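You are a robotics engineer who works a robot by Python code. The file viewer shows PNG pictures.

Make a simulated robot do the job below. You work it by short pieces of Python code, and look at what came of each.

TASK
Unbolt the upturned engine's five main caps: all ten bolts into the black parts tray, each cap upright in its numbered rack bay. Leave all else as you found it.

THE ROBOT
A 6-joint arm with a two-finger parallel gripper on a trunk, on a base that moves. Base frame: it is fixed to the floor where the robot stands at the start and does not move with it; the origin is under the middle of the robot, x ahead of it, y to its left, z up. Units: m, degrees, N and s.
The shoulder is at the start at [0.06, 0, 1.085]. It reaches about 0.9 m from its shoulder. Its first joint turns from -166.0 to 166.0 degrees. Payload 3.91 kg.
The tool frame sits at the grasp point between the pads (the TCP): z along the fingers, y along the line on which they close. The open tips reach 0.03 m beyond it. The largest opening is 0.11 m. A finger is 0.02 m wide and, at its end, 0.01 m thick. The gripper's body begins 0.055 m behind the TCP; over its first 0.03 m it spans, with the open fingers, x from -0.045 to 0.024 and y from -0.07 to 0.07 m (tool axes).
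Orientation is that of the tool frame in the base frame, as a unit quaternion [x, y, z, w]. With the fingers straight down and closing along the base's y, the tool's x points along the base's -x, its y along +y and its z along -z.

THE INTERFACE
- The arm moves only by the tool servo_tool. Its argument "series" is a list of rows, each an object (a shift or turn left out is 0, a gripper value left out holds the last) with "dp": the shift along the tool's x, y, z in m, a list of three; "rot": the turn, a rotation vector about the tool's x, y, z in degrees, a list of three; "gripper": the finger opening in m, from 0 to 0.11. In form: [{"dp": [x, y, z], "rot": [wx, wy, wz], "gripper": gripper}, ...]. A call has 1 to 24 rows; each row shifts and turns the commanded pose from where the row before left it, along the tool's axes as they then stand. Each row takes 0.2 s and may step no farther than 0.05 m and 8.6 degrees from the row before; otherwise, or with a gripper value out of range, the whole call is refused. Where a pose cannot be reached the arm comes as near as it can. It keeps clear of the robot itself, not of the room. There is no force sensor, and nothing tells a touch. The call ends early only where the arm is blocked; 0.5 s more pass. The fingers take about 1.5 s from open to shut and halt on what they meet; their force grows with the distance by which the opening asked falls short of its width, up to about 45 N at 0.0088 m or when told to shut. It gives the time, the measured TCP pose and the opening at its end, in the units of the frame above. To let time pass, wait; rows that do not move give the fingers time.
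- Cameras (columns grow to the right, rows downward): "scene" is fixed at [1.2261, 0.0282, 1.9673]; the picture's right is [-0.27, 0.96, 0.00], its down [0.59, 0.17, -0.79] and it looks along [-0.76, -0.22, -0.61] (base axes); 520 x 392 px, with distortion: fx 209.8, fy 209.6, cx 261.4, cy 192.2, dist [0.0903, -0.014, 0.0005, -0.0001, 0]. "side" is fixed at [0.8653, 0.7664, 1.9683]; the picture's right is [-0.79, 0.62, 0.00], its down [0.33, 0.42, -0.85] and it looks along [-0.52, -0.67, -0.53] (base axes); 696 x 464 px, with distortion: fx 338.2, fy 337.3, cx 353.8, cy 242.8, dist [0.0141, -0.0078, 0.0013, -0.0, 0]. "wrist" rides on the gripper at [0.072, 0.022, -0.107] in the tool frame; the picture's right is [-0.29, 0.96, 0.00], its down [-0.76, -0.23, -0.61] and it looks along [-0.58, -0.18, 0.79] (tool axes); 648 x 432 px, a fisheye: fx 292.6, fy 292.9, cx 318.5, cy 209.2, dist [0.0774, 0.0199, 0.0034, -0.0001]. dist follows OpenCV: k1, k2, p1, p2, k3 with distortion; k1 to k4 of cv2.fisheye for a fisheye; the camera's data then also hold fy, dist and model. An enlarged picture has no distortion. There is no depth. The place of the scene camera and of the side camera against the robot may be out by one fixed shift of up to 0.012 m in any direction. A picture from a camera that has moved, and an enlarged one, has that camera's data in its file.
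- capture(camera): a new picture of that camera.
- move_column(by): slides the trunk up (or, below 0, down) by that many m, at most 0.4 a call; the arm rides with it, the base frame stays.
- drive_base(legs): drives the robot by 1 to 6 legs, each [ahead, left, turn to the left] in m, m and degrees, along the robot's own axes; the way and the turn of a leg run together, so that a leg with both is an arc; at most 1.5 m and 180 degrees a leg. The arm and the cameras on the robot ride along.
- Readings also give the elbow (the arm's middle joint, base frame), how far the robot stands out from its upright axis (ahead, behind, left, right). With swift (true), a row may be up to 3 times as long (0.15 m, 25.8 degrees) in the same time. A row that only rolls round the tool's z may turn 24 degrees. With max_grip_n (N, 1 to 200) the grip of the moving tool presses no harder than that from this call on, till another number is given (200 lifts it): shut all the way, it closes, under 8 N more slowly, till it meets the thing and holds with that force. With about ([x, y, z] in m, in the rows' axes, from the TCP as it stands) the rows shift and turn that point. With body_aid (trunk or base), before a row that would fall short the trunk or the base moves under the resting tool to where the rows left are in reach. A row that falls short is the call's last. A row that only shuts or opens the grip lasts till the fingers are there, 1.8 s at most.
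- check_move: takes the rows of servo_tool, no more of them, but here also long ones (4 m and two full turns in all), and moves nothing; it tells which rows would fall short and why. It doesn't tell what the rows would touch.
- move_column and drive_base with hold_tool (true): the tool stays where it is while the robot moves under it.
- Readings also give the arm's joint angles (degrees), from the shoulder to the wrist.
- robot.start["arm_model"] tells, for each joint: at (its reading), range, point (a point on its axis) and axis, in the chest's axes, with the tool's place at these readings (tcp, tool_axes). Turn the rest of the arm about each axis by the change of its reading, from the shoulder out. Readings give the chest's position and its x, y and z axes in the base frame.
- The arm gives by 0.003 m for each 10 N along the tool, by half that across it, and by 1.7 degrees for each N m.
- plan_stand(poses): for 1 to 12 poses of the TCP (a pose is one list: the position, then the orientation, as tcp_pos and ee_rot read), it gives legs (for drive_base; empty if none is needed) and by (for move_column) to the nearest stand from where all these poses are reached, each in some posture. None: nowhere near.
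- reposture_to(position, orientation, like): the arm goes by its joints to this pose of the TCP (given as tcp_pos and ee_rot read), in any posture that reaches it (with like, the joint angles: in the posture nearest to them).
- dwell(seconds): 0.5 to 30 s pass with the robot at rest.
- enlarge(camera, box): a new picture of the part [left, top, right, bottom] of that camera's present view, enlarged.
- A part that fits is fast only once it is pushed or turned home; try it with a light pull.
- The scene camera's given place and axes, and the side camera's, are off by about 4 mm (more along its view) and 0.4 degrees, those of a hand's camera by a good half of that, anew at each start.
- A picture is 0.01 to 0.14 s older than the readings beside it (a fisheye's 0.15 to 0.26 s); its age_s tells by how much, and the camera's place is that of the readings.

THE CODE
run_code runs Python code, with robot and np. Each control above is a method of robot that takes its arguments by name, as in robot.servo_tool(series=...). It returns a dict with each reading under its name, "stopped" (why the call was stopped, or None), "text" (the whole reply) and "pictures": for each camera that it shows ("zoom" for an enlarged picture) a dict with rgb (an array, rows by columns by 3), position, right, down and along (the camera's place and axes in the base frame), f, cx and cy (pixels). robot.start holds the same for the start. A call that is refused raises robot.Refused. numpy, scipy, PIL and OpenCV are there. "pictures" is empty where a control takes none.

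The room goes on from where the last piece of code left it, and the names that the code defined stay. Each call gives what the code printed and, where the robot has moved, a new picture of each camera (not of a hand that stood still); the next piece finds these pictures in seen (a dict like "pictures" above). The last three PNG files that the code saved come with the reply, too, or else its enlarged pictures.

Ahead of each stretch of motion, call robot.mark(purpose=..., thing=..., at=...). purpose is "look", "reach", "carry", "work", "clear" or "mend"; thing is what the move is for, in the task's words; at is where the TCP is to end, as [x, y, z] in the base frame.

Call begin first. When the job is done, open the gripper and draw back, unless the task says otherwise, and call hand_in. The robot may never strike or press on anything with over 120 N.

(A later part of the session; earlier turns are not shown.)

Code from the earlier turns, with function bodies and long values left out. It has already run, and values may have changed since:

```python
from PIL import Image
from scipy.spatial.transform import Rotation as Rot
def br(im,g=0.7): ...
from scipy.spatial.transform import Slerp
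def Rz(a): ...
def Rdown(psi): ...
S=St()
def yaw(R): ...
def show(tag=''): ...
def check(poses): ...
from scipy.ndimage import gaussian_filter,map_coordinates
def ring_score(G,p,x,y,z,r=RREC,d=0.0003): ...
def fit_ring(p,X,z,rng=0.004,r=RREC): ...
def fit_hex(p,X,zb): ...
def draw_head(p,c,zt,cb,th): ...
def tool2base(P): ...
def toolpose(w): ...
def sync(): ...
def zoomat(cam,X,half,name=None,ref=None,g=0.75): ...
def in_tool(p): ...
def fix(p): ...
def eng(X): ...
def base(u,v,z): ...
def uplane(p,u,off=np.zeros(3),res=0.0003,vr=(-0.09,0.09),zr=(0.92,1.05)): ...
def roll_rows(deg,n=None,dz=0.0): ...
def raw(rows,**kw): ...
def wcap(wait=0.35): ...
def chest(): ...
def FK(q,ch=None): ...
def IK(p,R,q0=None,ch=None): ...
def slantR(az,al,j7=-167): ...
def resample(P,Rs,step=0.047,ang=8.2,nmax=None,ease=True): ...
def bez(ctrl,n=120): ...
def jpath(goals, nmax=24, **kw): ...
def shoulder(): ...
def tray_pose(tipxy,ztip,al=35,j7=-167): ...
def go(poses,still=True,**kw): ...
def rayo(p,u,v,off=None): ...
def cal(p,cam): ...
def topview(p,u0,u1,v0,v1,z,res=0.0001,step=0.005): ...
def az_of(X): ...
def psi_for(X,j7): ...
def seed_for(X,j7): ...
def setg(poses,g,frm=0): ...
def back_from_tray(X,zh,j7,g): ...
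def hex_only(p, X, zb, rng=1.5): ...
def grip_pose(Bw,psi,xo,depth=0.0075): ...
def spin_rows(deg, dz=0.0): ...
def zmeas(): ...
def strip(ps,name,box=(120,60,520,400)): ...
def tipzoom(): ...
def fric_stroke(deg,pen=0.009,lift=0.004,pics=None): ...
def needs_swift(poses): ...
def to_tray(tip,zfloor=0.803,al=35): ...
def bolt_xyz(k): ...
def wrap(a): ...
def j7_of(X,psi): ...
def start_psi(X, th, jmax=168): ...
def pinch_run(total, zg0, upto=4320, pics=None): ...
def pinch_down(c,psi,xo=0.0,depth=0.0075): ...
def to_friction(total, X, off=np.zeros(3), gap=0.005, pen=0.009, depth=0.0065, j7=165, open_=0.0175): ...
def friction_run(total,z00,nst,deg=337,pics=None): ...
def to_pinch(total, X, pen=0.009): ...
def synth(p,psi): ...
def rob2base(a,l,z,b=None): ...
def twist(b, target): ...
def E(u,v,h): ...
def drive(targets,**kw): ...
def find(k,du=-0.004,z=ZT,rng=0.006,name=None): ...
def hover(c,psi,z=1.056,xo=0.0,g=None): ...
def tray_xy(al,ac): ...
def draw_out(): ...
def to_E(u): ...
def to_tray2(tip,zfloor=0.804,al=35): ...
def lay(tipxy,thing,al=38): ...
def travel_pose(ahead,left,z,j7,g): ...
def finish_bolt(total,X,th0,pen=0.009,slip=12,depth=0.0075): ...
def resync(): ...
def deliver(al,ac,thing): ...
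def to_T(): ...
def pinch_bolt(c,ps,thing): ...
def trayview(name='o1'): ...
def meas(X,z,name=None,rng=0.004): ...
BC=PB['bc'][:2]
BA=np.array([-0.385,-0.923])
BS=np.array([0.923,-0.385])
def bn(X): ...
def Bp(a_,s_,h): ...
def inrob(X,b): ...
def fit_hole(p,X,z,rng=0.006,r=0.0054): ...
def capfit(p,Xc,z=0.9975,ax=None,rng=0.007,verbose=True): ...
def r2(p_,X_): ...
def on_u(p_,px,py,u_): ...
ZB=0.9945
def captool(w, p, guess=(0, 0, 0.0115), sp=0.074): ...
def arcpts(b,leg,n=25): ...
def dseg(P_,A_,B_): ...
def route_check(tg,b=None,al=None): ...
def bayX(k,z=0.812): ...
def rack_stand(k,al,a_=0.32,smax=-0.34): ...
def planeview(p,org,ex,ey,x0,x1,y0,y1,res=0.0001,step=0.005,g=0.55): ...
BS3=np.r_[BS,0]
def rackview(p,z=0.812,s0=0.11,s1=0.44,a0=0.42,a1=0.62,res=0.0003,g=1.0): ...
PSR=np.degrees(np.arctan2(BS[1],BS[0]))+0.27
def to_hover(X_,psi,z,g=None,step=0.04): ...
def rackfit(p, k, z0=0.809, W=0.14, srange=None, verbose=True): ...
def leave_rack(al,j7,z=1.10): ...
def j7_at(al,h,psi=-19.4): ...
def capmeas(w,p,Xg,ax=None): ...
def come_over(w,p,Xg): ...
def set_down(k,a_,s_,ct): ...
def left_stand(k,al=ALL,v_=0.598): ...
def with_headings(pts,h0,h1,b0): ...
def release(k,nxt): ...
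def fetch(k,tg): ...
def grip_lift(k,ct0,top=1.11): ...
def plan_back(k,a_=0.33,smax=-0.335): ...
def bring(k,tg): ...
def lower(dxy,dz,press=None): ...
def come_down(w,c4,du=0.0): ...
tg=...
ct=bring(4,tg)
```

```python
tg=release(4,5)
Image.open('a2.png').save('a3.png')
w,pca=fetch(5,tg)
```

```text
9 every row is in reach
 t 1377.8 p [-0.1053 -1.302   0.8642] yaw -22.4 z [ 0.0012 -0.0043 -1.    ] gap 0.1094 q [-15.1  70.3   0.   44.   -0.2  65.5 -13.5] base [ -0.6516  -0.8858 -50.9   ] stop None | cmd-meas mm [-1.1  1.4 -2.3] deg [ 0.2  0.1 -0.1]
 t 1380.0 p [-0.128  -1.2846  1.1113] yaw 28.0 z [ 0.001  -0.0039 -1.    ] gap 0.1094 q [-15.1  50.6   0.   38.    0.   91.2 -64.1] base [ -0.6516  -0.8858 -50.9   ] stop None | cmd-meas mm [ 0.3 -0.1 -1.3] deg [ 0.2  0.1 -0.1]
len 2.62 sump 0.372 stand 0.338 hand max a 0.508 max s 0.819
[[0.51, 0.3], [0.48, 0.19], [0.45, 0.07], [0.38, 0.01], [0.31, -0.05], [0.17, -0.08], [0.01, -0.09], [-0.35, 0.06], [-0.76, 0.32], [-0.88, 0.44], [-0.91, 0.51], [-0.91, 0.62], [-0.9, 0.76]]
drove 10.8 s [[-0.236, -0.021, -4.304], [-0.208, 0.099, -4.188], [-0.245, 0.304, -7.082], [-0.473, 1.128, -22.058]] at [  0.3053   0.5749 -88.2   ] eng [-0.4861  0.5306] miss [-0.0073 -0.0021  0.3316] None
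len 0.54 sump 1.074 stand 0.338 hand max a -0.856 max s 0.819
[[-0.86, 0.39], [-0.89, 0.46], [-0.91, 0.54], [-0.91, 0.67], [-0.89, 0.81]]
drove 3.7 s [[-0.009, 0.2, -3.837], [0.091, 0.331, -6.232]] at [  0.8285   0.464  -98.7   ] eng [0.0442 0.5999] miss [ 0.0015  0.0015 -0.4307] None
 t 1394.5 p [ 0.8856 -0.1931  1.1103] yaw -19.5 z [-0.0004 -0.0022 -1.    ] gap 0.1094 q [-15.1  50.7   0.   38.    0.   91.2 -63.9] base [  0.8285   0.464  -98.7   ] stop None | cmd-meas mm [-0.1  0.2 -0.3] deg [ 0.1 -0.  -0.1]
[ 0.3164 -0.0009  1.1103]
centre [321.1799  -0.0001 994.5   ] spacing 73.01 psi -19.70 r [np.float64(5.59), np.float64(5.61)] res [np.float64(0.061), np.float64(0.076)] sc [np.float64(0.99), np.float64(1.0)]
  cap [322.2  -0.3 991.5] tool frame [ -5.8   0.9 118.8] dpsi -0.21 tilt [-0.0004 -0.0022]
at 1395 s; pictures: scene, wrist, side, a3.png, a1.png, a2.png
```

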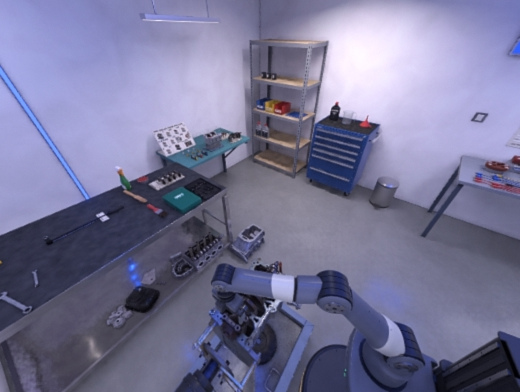

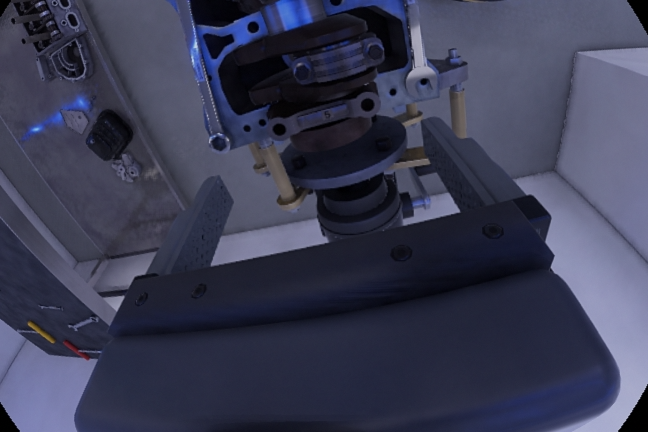

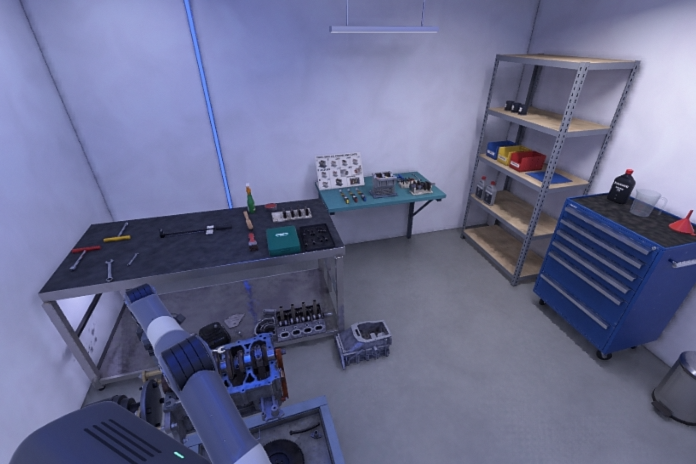

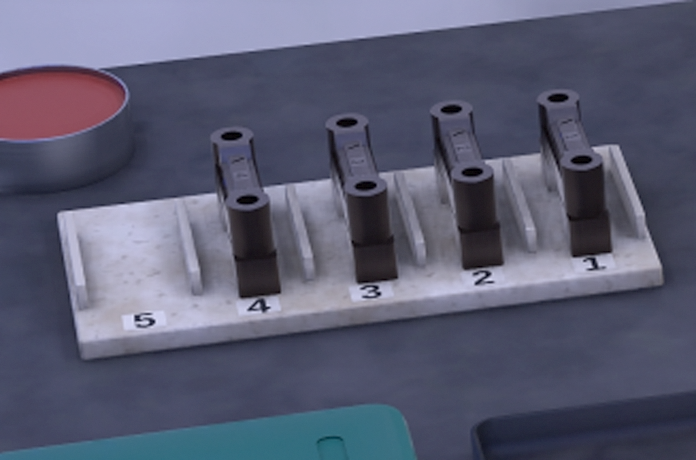

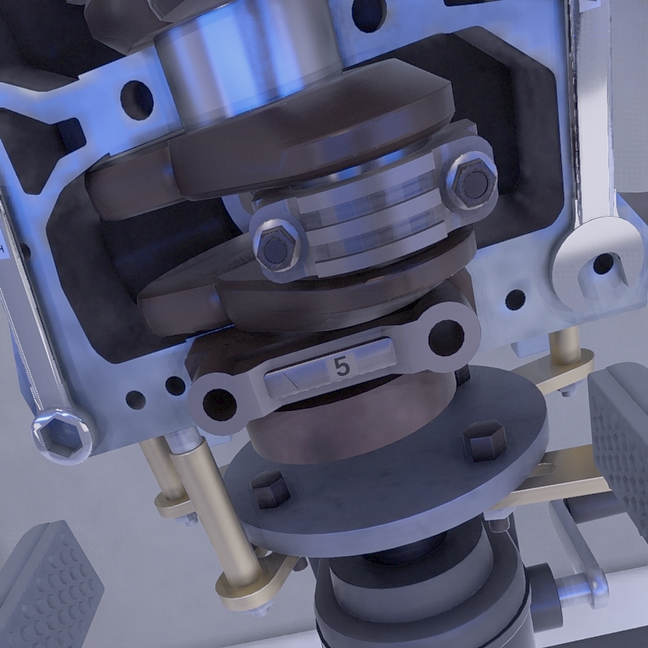

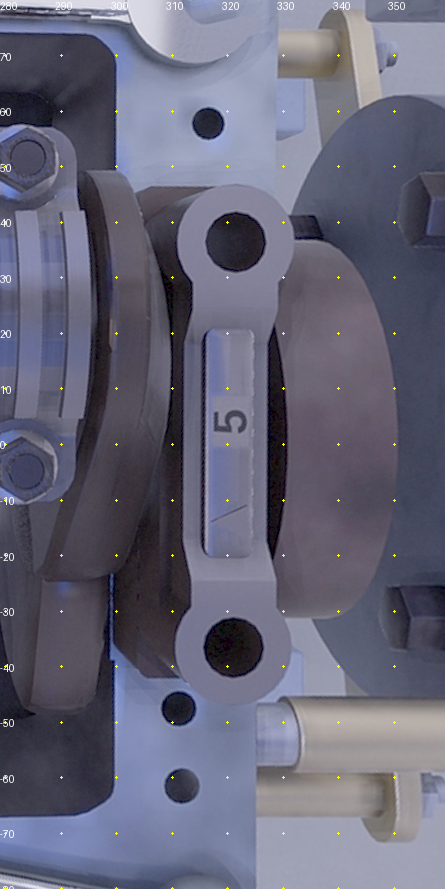

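```python
def come_over(w,p,Xg):
    c3,ps_=capmeas(w,p,Xg);tp,tR=toolpose(w)
    hover(c3,ps_-(yaw(tR)-yaw(S.cR))*0.5,z=1.052);show()
    w=wcap(0.3);p=fix(zoomat('wrist',c3,140,'a1',w,0.55));c4,ps4=capmeas(w,p,c3)
    return w,p,c4,ps4
w,p,c4,ps4=come_over(w,pca,base(0.3215,0,ZB))
if np.linalg.norm((c4-S.p)[:2])<0.004 and abs(wrap(ps4-yaw(S.R)))<0.8: w,p,ct=come_down(w,c4,du=0.0)
```

```text
centre [321.1741   0.0005 994.5   ] spacing 73.01 psi -19.71 r [np.float64(5.59), np.float64(5.62)] res [np.float64(0.061), np.float64(0.082)] sc [np.float64(0.99), np.float64(1.0)]
  cap [322.2  -0.3 991.5] tool frame [ -5.8   0.9 118.9] dpsi -0.22 tilt [-0.0004 -0.0022]
 t 1395.7 p [ 0.8907 -0.1964  1.0533] yaw -19.7 z [-0.0003 -0.002  -1.    ] gap 0.1094 q [-15.5  53.    0.   43.7   0.   83.1 -63.4] base [  0.8285   0.4641 -98.7   ] stop None | cmd-meas mm [ 0.5  2.2 -1.3] deg [ 0.1 -0.  -0.1]
centre [319.655    0.3286 994.5   ] spacing 74.02 psi -19.94 r [np.float64(5.71), np.float64(5.7)] res [np.float64(0.064), np.float64(0.055)] sc [np.float64(0.99), np.float64(0.99)]
  cap [319.6   0.3 994.6] tool frame [ 2.1  2.4 57.8] dpsi -0.32 tilt [ 0.0006 -0.0003]
  shift [-2.1  2.4]
 t 1397.1 p [ 0.8888 -0.1915  1.0068] yaw -19.7 z [-0.0003 -0.002  -1.    ] gap 0.1094 q [-15.5  54.4   0.   49.2   0.   76.2 -63.5] base [  0.8285   0.4641 -98.7   ] stop None | cmd-meas mm [ 1.2  0.3 -0.1] deg [ 0.1 -0.  -0.1]
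  in tool [-1.  -2.7 11.2] -0.2466099165902449
at 1397 s; pictures: scene, wrist, side, a1.png, a2.png
```

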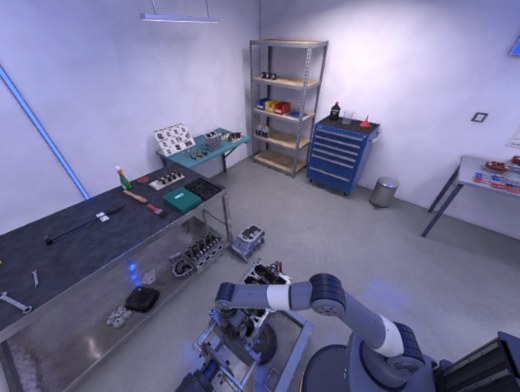

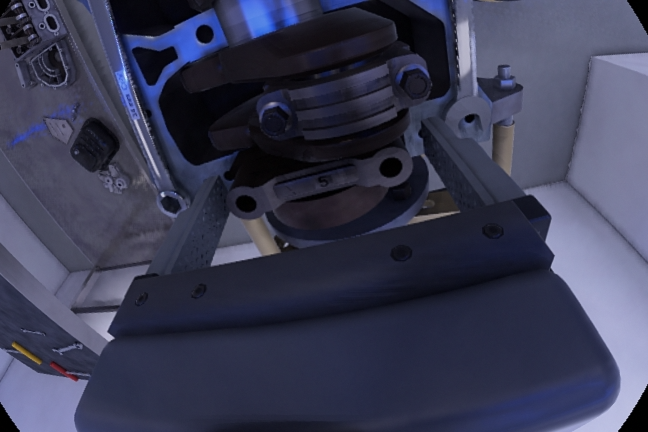

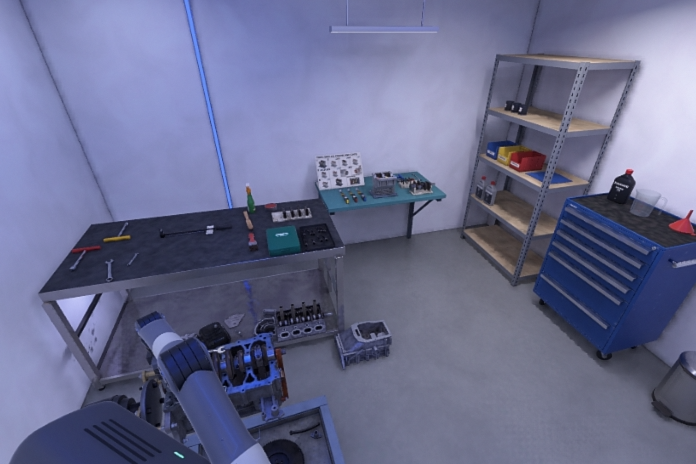

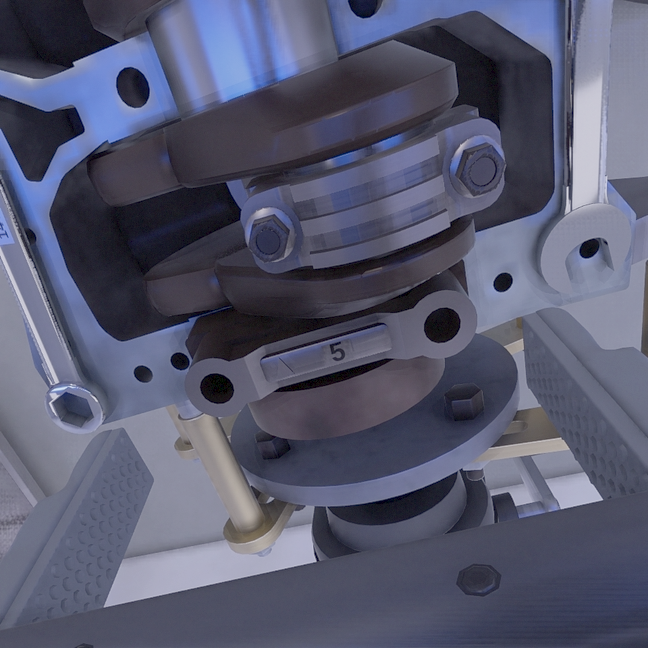

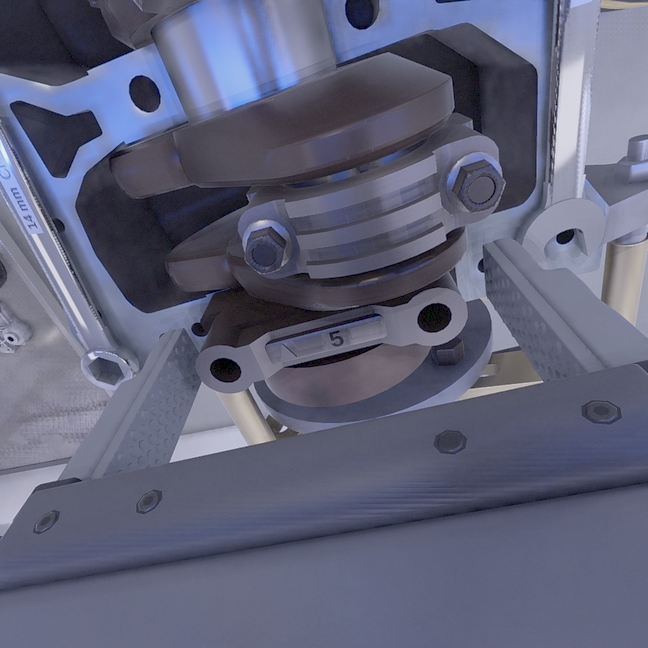

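```python
def grip_lift(k,ct0,top=1.11,pre=None):
    raw(([{'dp':pre,'gripper':0.1}] if pre else [])+[{'gripper':0.0}]);show()
    if not 0.092<S.gap<0.098: print('odd gap');return None
    robot.mark(purpose='carry',thing='main cap %d'%k,at=[float(x) for x in bayX(k,0.866)])
    p0=S.cp.copy()
    go([(p0+[0,0,dz],S.cR,None) for dz in (0.002,0.006,0.012,0.02)]);show()
    w=wcap(0.0);p=fix(zoomat('wrist',S.p+[0,0,-0.02],180,'a1',w,0.5));ct=captool(w,p);print('  in tool',np.round(ct[0]*1e3,1),ct[1])
    if abs(ct[0][2]-ct0[0][2])>0.003 or S.cp[2]-S.p[2]>0.0045: print('not following');return None
    go(resample([S.cp.copy(),np.r_[p0[:2],top]],[S.cR]*2,step=0.016));show()
    w=wcap(0.0);p=fix(zoomat('wrist',S.p+[0,0,-0.02],180,'a1',w,0.5));ct=captool(w,p);print('  in tool',np.round(ct[0]*1e3,1),ct[1])
    return ct
ct=grip_lift(5,ct,pre=[0.0,-0.0018,0.0])
if ct is not None:
    tg=plan_back(5,0.35,-0.33)
    b=tg[-1];sh=rob2base(0.06,0,1.085,b);print('r to bay 5',np.linalg.norm((bayX(5)-sh)[:2]))
```

```text
t 1398.2 p [ 0.8877 -0.1943  1.0071] yaw -19.7 z [-0.0023 -0.0016 -1.    ] gap 0.0945 q [-15.5  54.8   0.   48.4  -0.1  76.6 -63.5] base [  0.8285   0.4641 -98.7   ] stop None | cmd-meas mm [ 1.7  1.4 -0.4] deg [ 0.1 -0.1 -0.1]
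 t 1399.5 p [ 0.8892 -0.1937  1.0275] yaw -19.7 z [-0.002   0.0003 -1.    ] gap 0.0945 q [-15.4  53.5   0.   47.1  -0.1  79.3 -63.6] base [  0.8285   0.4641 -98.7   ] stop None | cmd-meas mm [ 0.2  0.8 -0.8] deg [-0.  -0.1 -0.1]
  in tool [-0.6 -0.6 11.5] -0.3181955676192274
 t 1401.4 p [ 0.8889 -0.1944  1.1111] yaw -19.7 z [-0.002   0.0003 -1.    ] gap 0.0945 q [-15.4  50.9   0.   37.5  -0.1  91.5 -63.6] base [  0.8285   0.4641 -98.7   ] stop None | cmd-meas mm [ 0.5  1.5 -1.1] deg [-0.  -0.1 -0.1]
  in tool [-0.6 -0.6 11.5] -0.32401206016888295
[0.6403 0.1596] [ -0.6494  -0.8956 -49.6426] [ 0.3501 -0.3301]
len 2.63 sump 0.373 stand 0.340 hand max a 0.499 max s 0.820
[[-0.89, 0.82], [-0.91, 0.68], [-0.91, 0.54], [-0.89, 0.47], [-0.86, 0.4], [-0.54, 0.16], [-0.1, -0.05], [0.09, -0.07], [0.25, -0.06], [0.34, -0.01], [0.41, 0.06], [0.46, 0.15], [0.49, 0.26]]
r to bay 5 0.6752983225839436
at 1401 s; pictures: scene, wrist, side, a1.png
```

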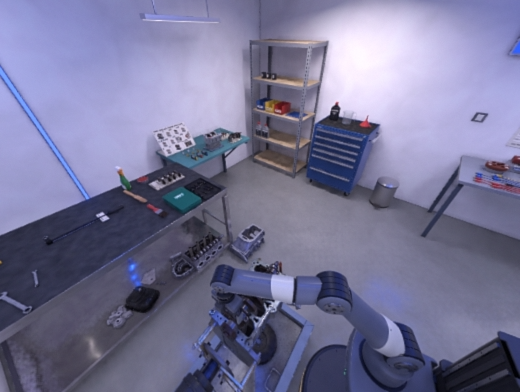

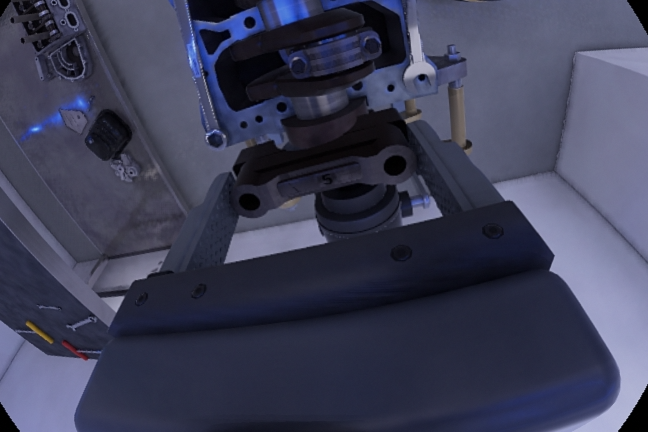

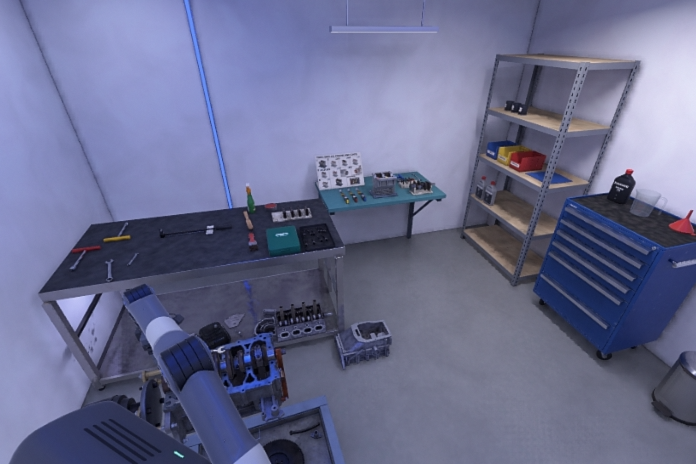

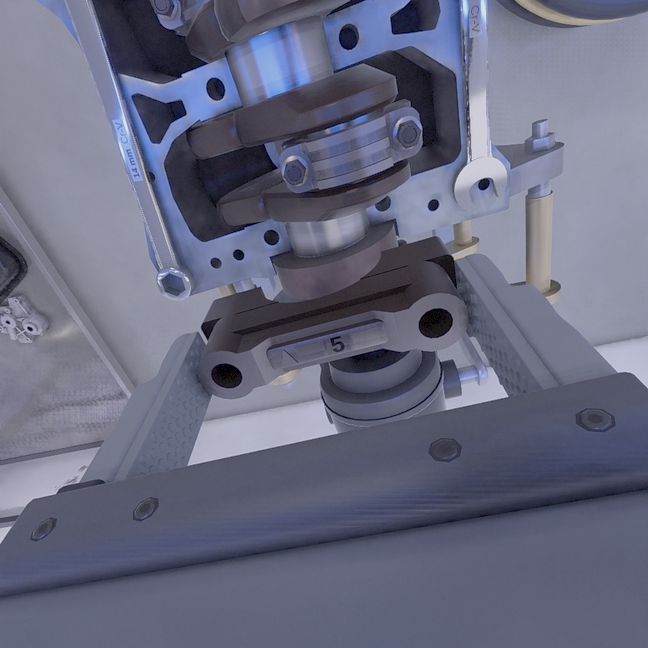

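```python
b=tg[-1].copy()
cp_,cR_=chest();Rr_=Rz(b[2]-S.base[2]);ch_=(np.r_[b[:2],0]+Rr_@(cp_-np.r_[S.base[:2],0]),Rr_@cR_)
for z_ in (1.02,0.97,0.92,0.865):
    for ds_ in (0,0.012):
        q_,e_=IK(bayX(5,z_)+ds_*BS3,Rdown(PSR),[-15,70,0,30,0,75,-13],ch_);print(z_,ds_,np.round(q_,1),'%.4f'%e_)
ct=bring(5,tg)
```

```text
1.02 0 [-15.3  71.7   0.   13.4   0.   94.8 -11.8] 0.0000
1.02 0.012 [-15.6  77.4   0.    2.    0.  100.4 -11.6] 0.0007
0.97 0 [-15.4  72.9   0.   19.5   0.   87.5 -11.8] 0.0000
0.97 0.012 [-15.6  77.3   0.   10.6   0.   92.  -11.6] 0.0000
0.92 0 [-15.4  75.7   0.   22.5   0.   81.8 -11.8] 0.0000
0.92 0.012 [-15.6  79.5   0.   14.6   0.   85.8 -11.6] 0.0000
0.865 0 [-15.4  80.1   0.   23.1   0.   76.8 -11.8] 0.0000
0.865 0.012 [-15.6  83.7   0.   15.4   0.   80.8 -11.6] 0.0000
drove 11.6 s [[-0.088, -0.333, 6.446], [0.008, -0.193, 3.617], [0.468, -1.13, 22.759], [0.241, -0.307, 7.307]] at [ -0.8413  -0.4974 -58.3   ] eng [-1.2113 -0.8618] miss [-0.0021 -0.0169  0.2706] None
drove 3.1 s [[0.194, -0.092, 4.05], [0.246, 0.012, 4.607]] at [ -0.6463  -0.8975 -49.2   ] eng [-0.8944 -1.1743] miss [ 0.0031 -0.0019  0.4426] None
 t 1416.1 p [-0.1041 -1.2745  1.1113] yaw 29.9 z [-0.0003 -0.0034 -1.    ] gap 0.0945 q [-15.5  50.5   0.   38.1  -0.1  91.3 -63.5] base [ -0.6463  -0.8975 -49.2   ] stop None | cmd-meas mm [-1.2 -0.2 -1.3] deg [ 0.1  0.  -0. ]
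[0.4899 0.3191] [ 0.3506 -0.3265]
  in tool [-0.6 -0.6 11.5] -0.18890830094690614
n 106 67 inl 163 a 0.5149 z 0.8085 yaw 0.20
at 1416 s; pictures: scene, wrist, side, a1.png, a2.png
```

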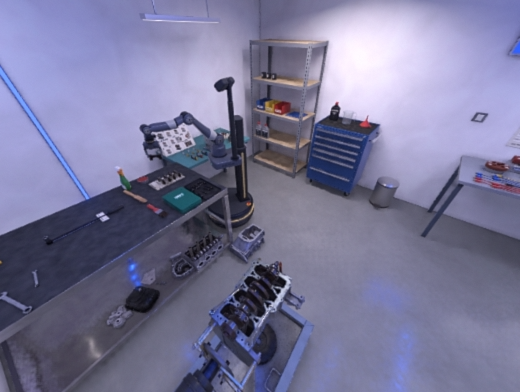

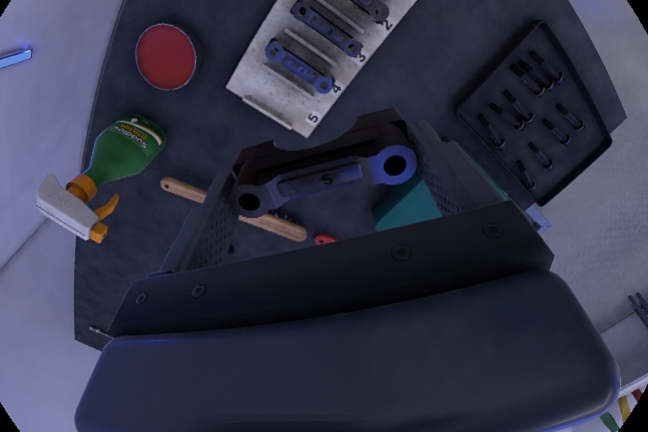

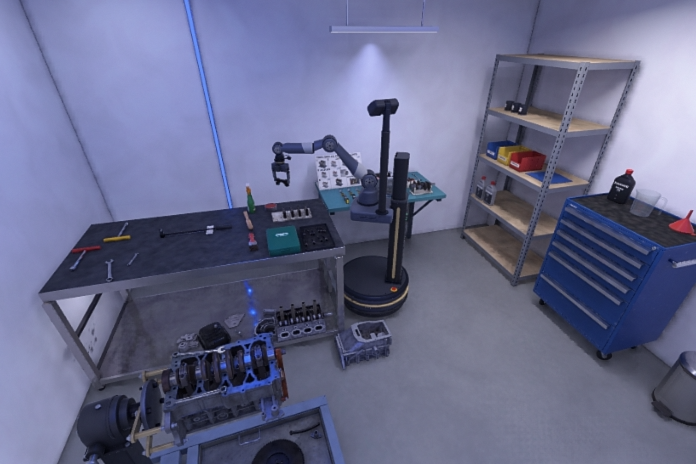

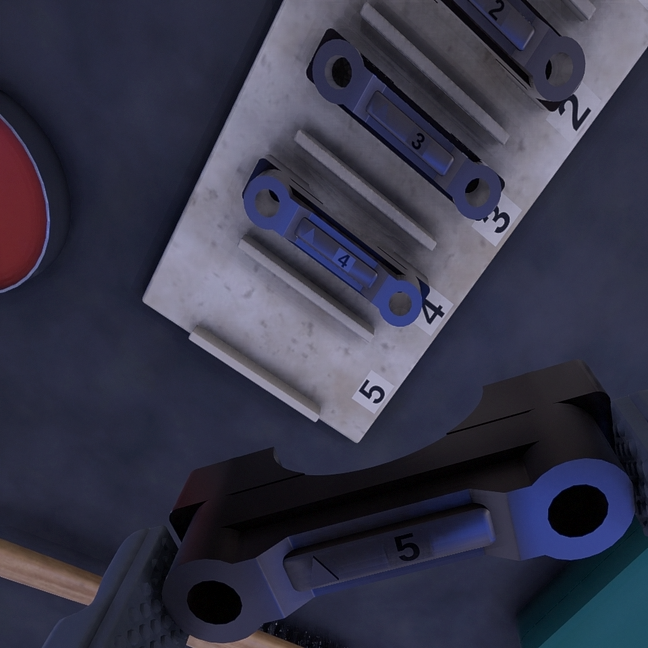

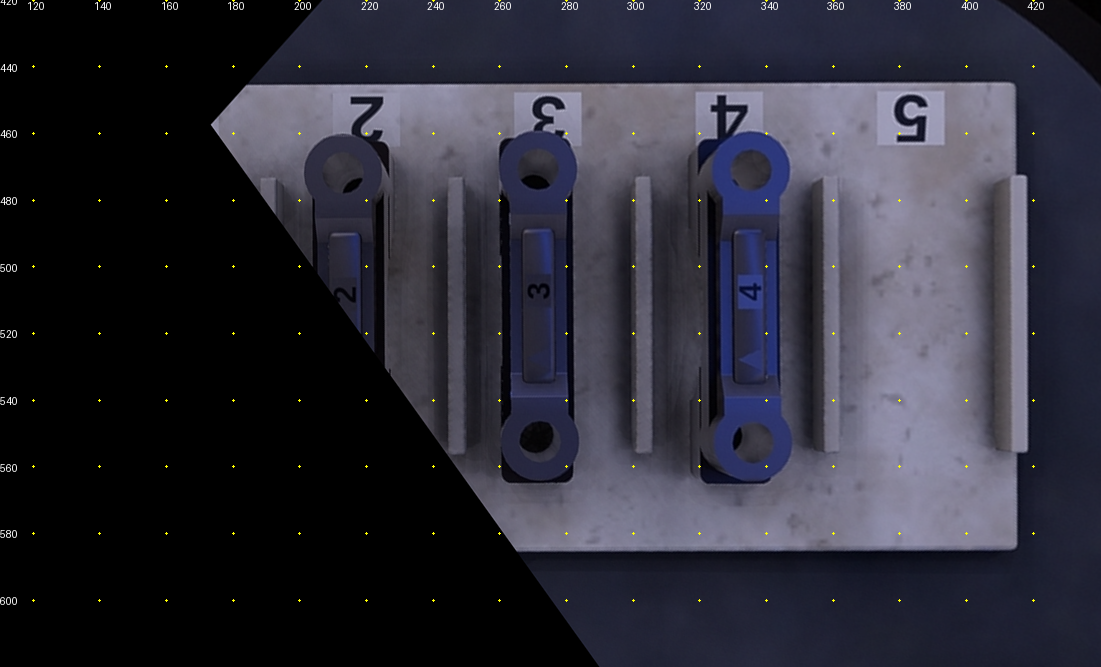

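```python
def to_hover(X_,psi,z,g=None,step=0.04):
    R_=Rdown(psi);pe=np.r_[X_[:2],z];pm=np.r_[X_[:2],max(z+0.03,S.cp[2]-0.11)]
    ts=np.linspace(0,1,60);P_=bez([S.cp,pm,pe],60);sl=Slerp([0,1],Rot.from_matrix([S.cR,R_]))
    poses=resample(list(P_),[sl(min(1,t_*1.15)).as_matrix() for t_ in ts],step=step,ang=8.2)
    return setg(poses,g) if g is not None else poses
ct5=set_down(5,0.5155,0.3836,ct)
```

```text
t 1418.3 p [-0.053  -1.3226  0.9217] yaw -22.6 z [ 0.0027  0.0035 -1.    ] gap 0.0945 q [-14.4  74.2   0.   25.1   0.4  80.5 -12.3] base [ -0.6464  -0.8975 -49.2   ] stop None | cmd-meas mm [-1.4 -0.5 -1.7] deg [-0.2  0.2  0.3]
[0.5146 0.3848]
  in tool [-0.7 -0.5 11.6] -0.49348023831871046
n 47 47 inl 92 a 0.5138 z 0.8082 yaw 0.18
  dxy [-0.0022  0.0018] dz 0.056804829124853295
 t 1420.0 p [-0.0559 -1.3238  0.8661] yaw -22.5 z [-0.0004 -0.002  -1.    ] gap 0.0945 q [-14.4  78.1   0.   27.2   0.   74.6 -12.2] base [ -0.6464  -0.8975 -49.2   ] stop None | cmd-meas mm [-0.7  2.5 -3.7] deg [ 0.1 -0.   0.2]
  in tool [-0.6 -0.6 11.6] -0.22574365579936284 lag mm 3.7 3.7
n 39 29 inl 65 a 0.5168 z 0.8098 yaw 0.15
  feet above floor mm -0.3
at 1420 s; pictures: scene, wrist, side, a3.png, a1.png, a2.png
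```

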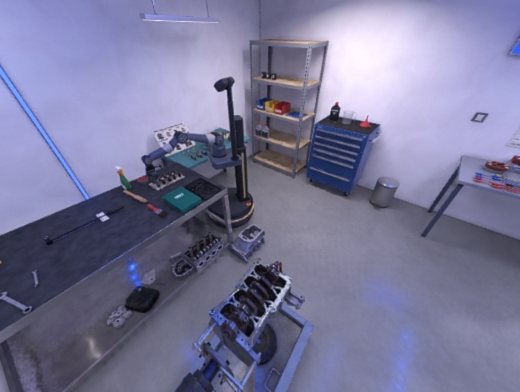

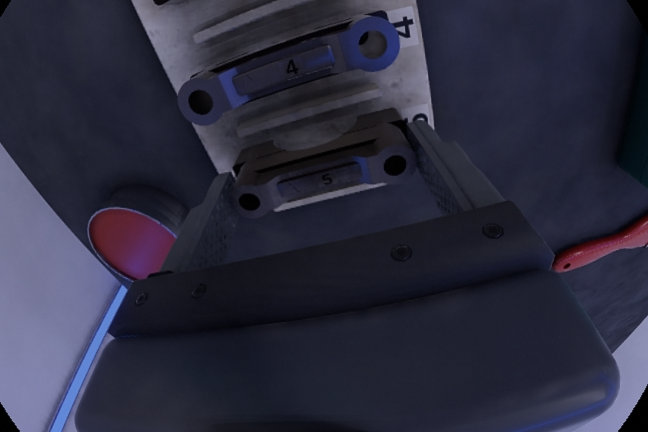

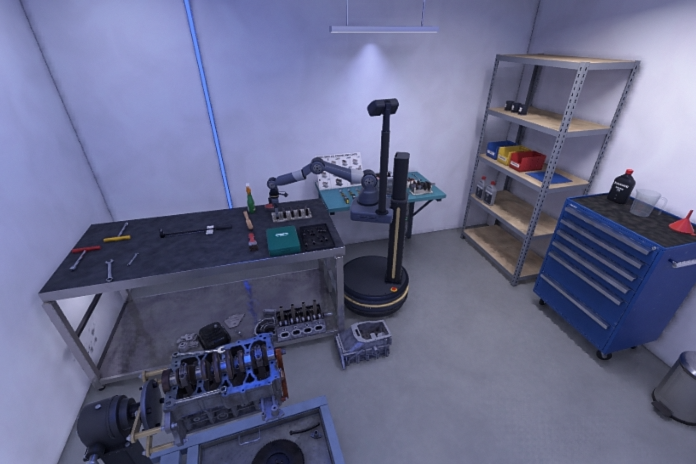

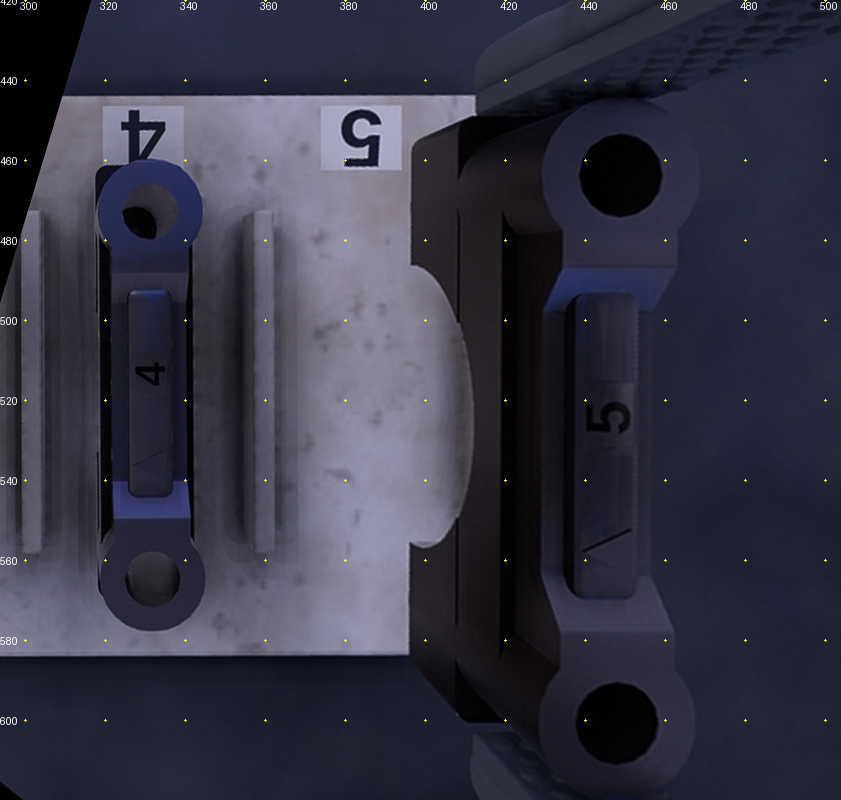

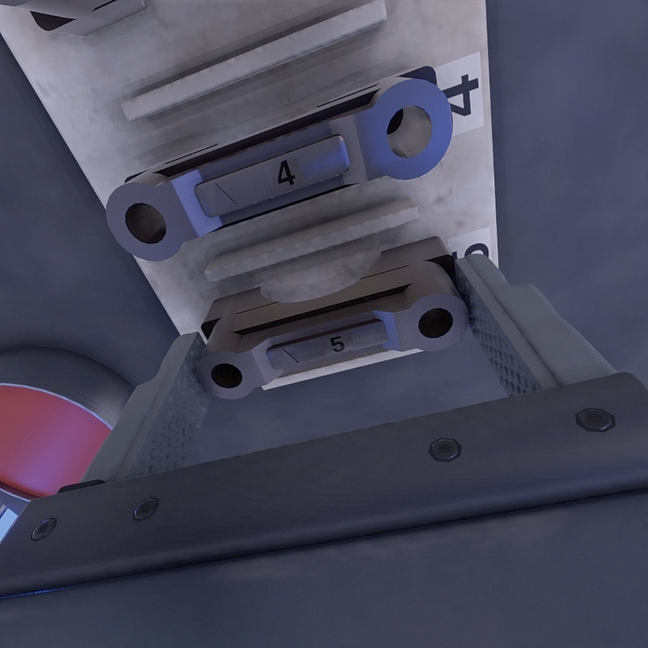

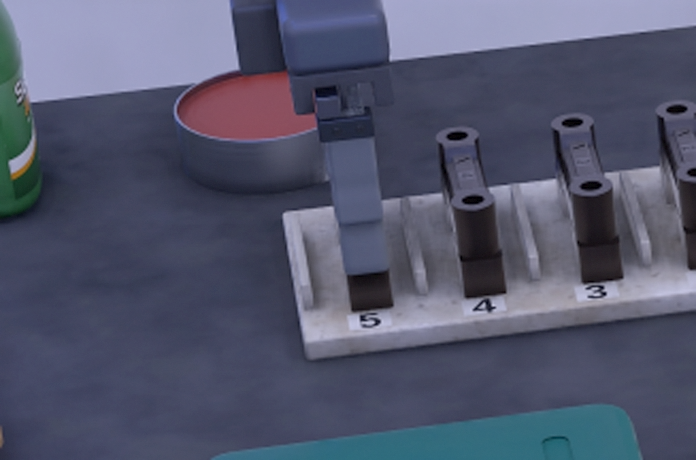

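```python
Xt=np.r_[BC+0.47*BA+0.16*BS,1.09];p0=S.cp.copy();p1=p0+[0,0,0.04]
P_=np.vstack([np.linspace(p0,p1,10)[:-1],bez([p1,p1+[0,0,0.13],Xt],50)])
poses=resample(list(P_),[S.cR]*len(P_),step=0.045);t_=check(poses);print(len(poses),t_);assert 'every row' in t_
robot.mark(purpose='clear',thing='main cap 5',at=[float(x) for x in Xt])
raw([{'gripper':0.11}]);show();assert S.gap>0.107
go(poses);show()
w=wcap(0.3);pr=fix(zoomat('wrist',bayX(3),110,'a1',w,0.8))
zoomat('side',bayX(3),14,'a2')
zoomat('wrist',[-0.13,-0.9,0.81],90,'a3',w,0.5)
```

```text
9 every row is in reach
 t 1420.7 p [-0.0553 -1.3219  0.8638] yaw -22.5 z [-0.0004 -0.002  -1.    ] gap 0.1097 q [-14.5  78.3   0.   27.1  -0.1  74.6 -12.2] base [ -0.6464  -0.8976 -49.3   ] stop None | cmd-meas mm [-1.3  0.6 -1.4] deg [ 0.1 -0.   0.2]
 t 1423.5 p [-0.2414 -1.1953  1.0916] yaw -22.5 z [-0.0004 -0.002  -1.    ] gap 0.1097 q [-14.3  25.5   0.   81.8   0.   72.6 -12.4] base [ -0.6464  -0.8976 -49.2   ] stop None | cmd-meas mm [-1.9  0.3 -1.6] deg [ 0.1 -0.   0.2]
at 1424 s; pictures: scene, wrist, side, a1.png, a2.png, a3.png
```

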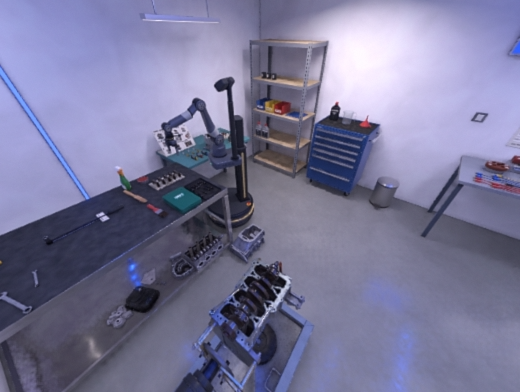

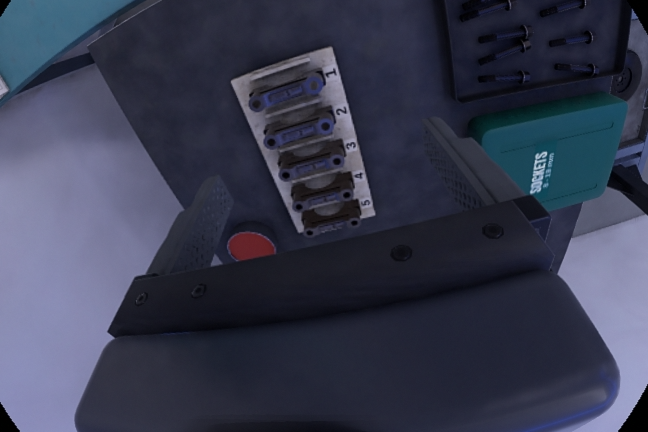

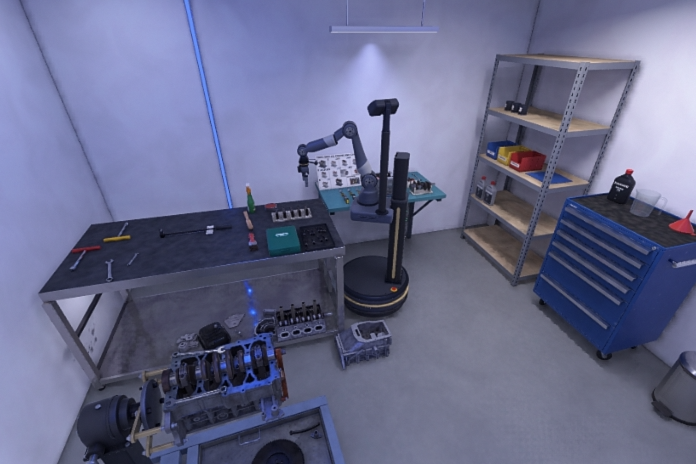

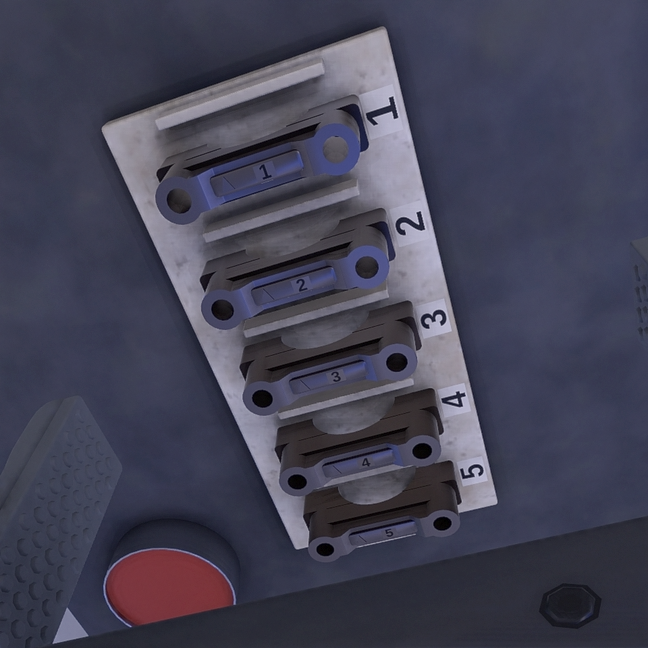

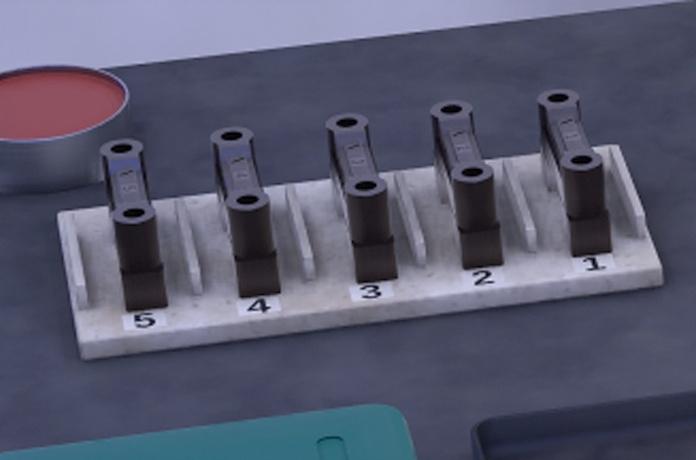

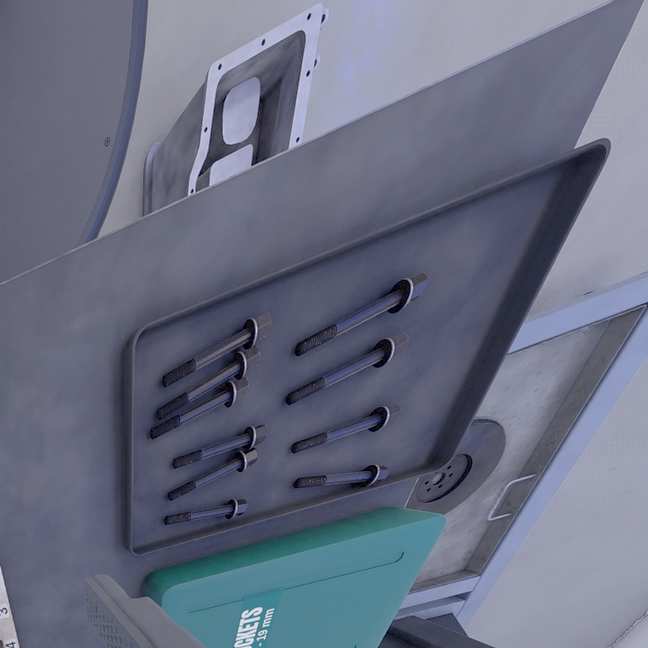

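```python
for cam,nm in (('side','a1'),('scene','a2')):
    A_=robot.start['pictures'][cam]['rgb'];B_=robot.capture(camera=cam)['pictures'][cam]['rgb']
    a_=gaussian_filter(A_.astype(float).mean(2),1);b_=gaussian_filter(B_.astype(float).mean(2),1);b_*=np.median(a_)/np.median(b_)
    D_=np.clip(np.abs(a_-b_)*5,0,255).astype(np.uint8)
    Image.fromarray(np.vstack([np.hstack([br(A_),br(B_)]),np.hstack([np.dstack([D_]*3),np.zeros_like(A_)])])).save(nm+'.png')
zoomat('scene',base(0.16,0,0.97),36,'a3')
```

```text
at 1424 s; pictures: a1.png, a2.png, a3.png
```

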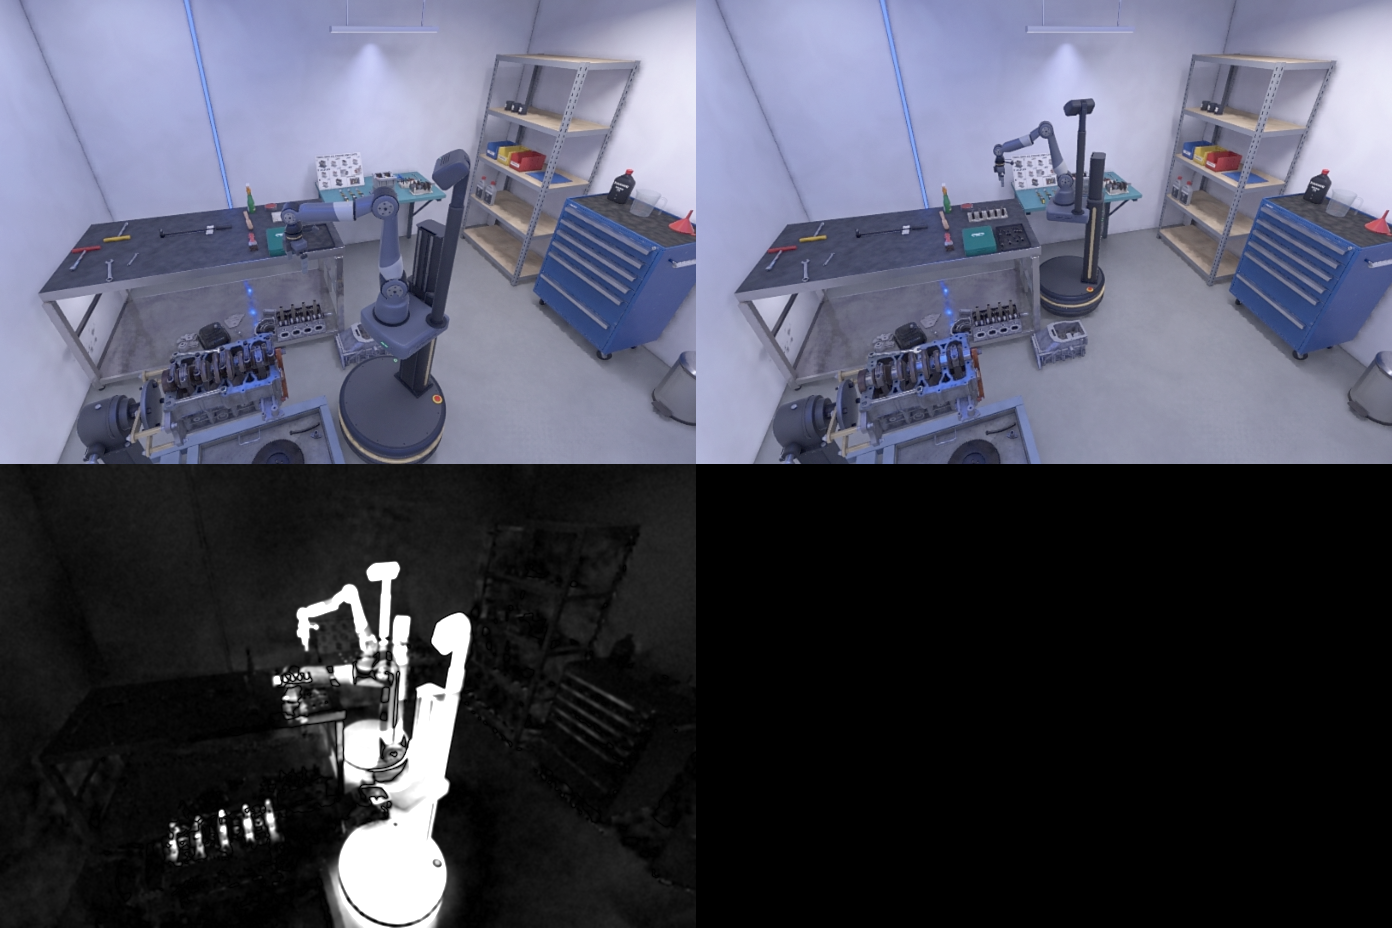

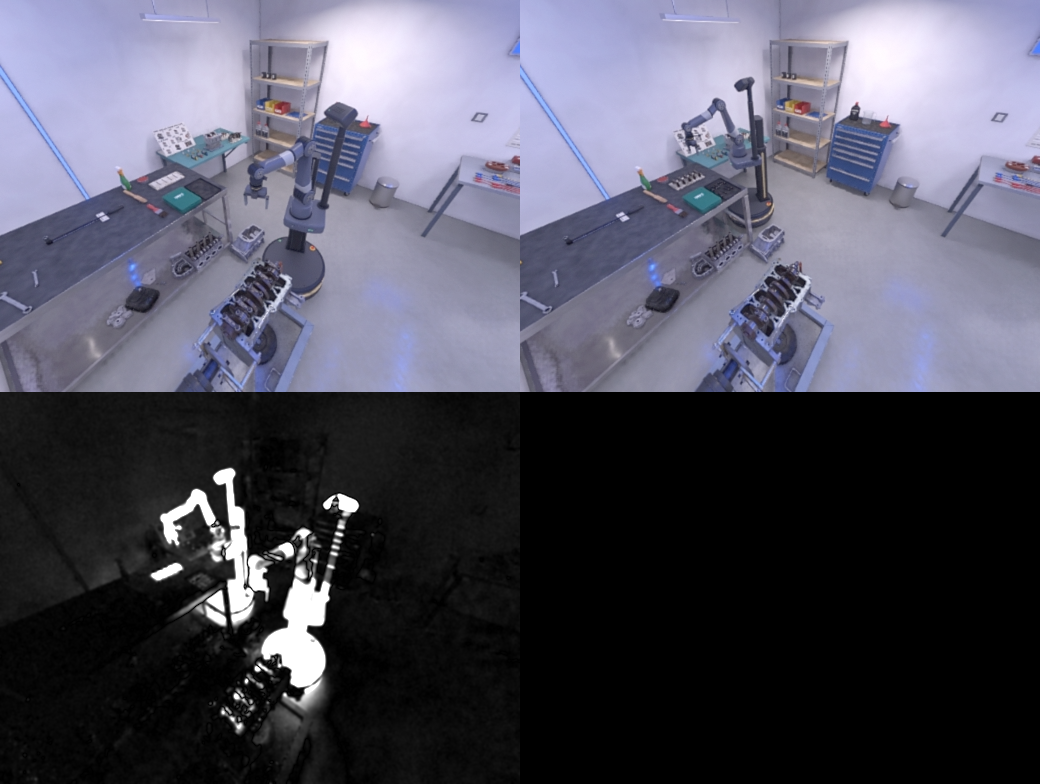

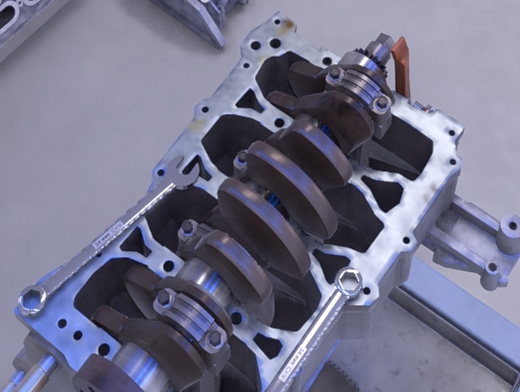

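Request:
hand_in()

```text
Handed in.
```

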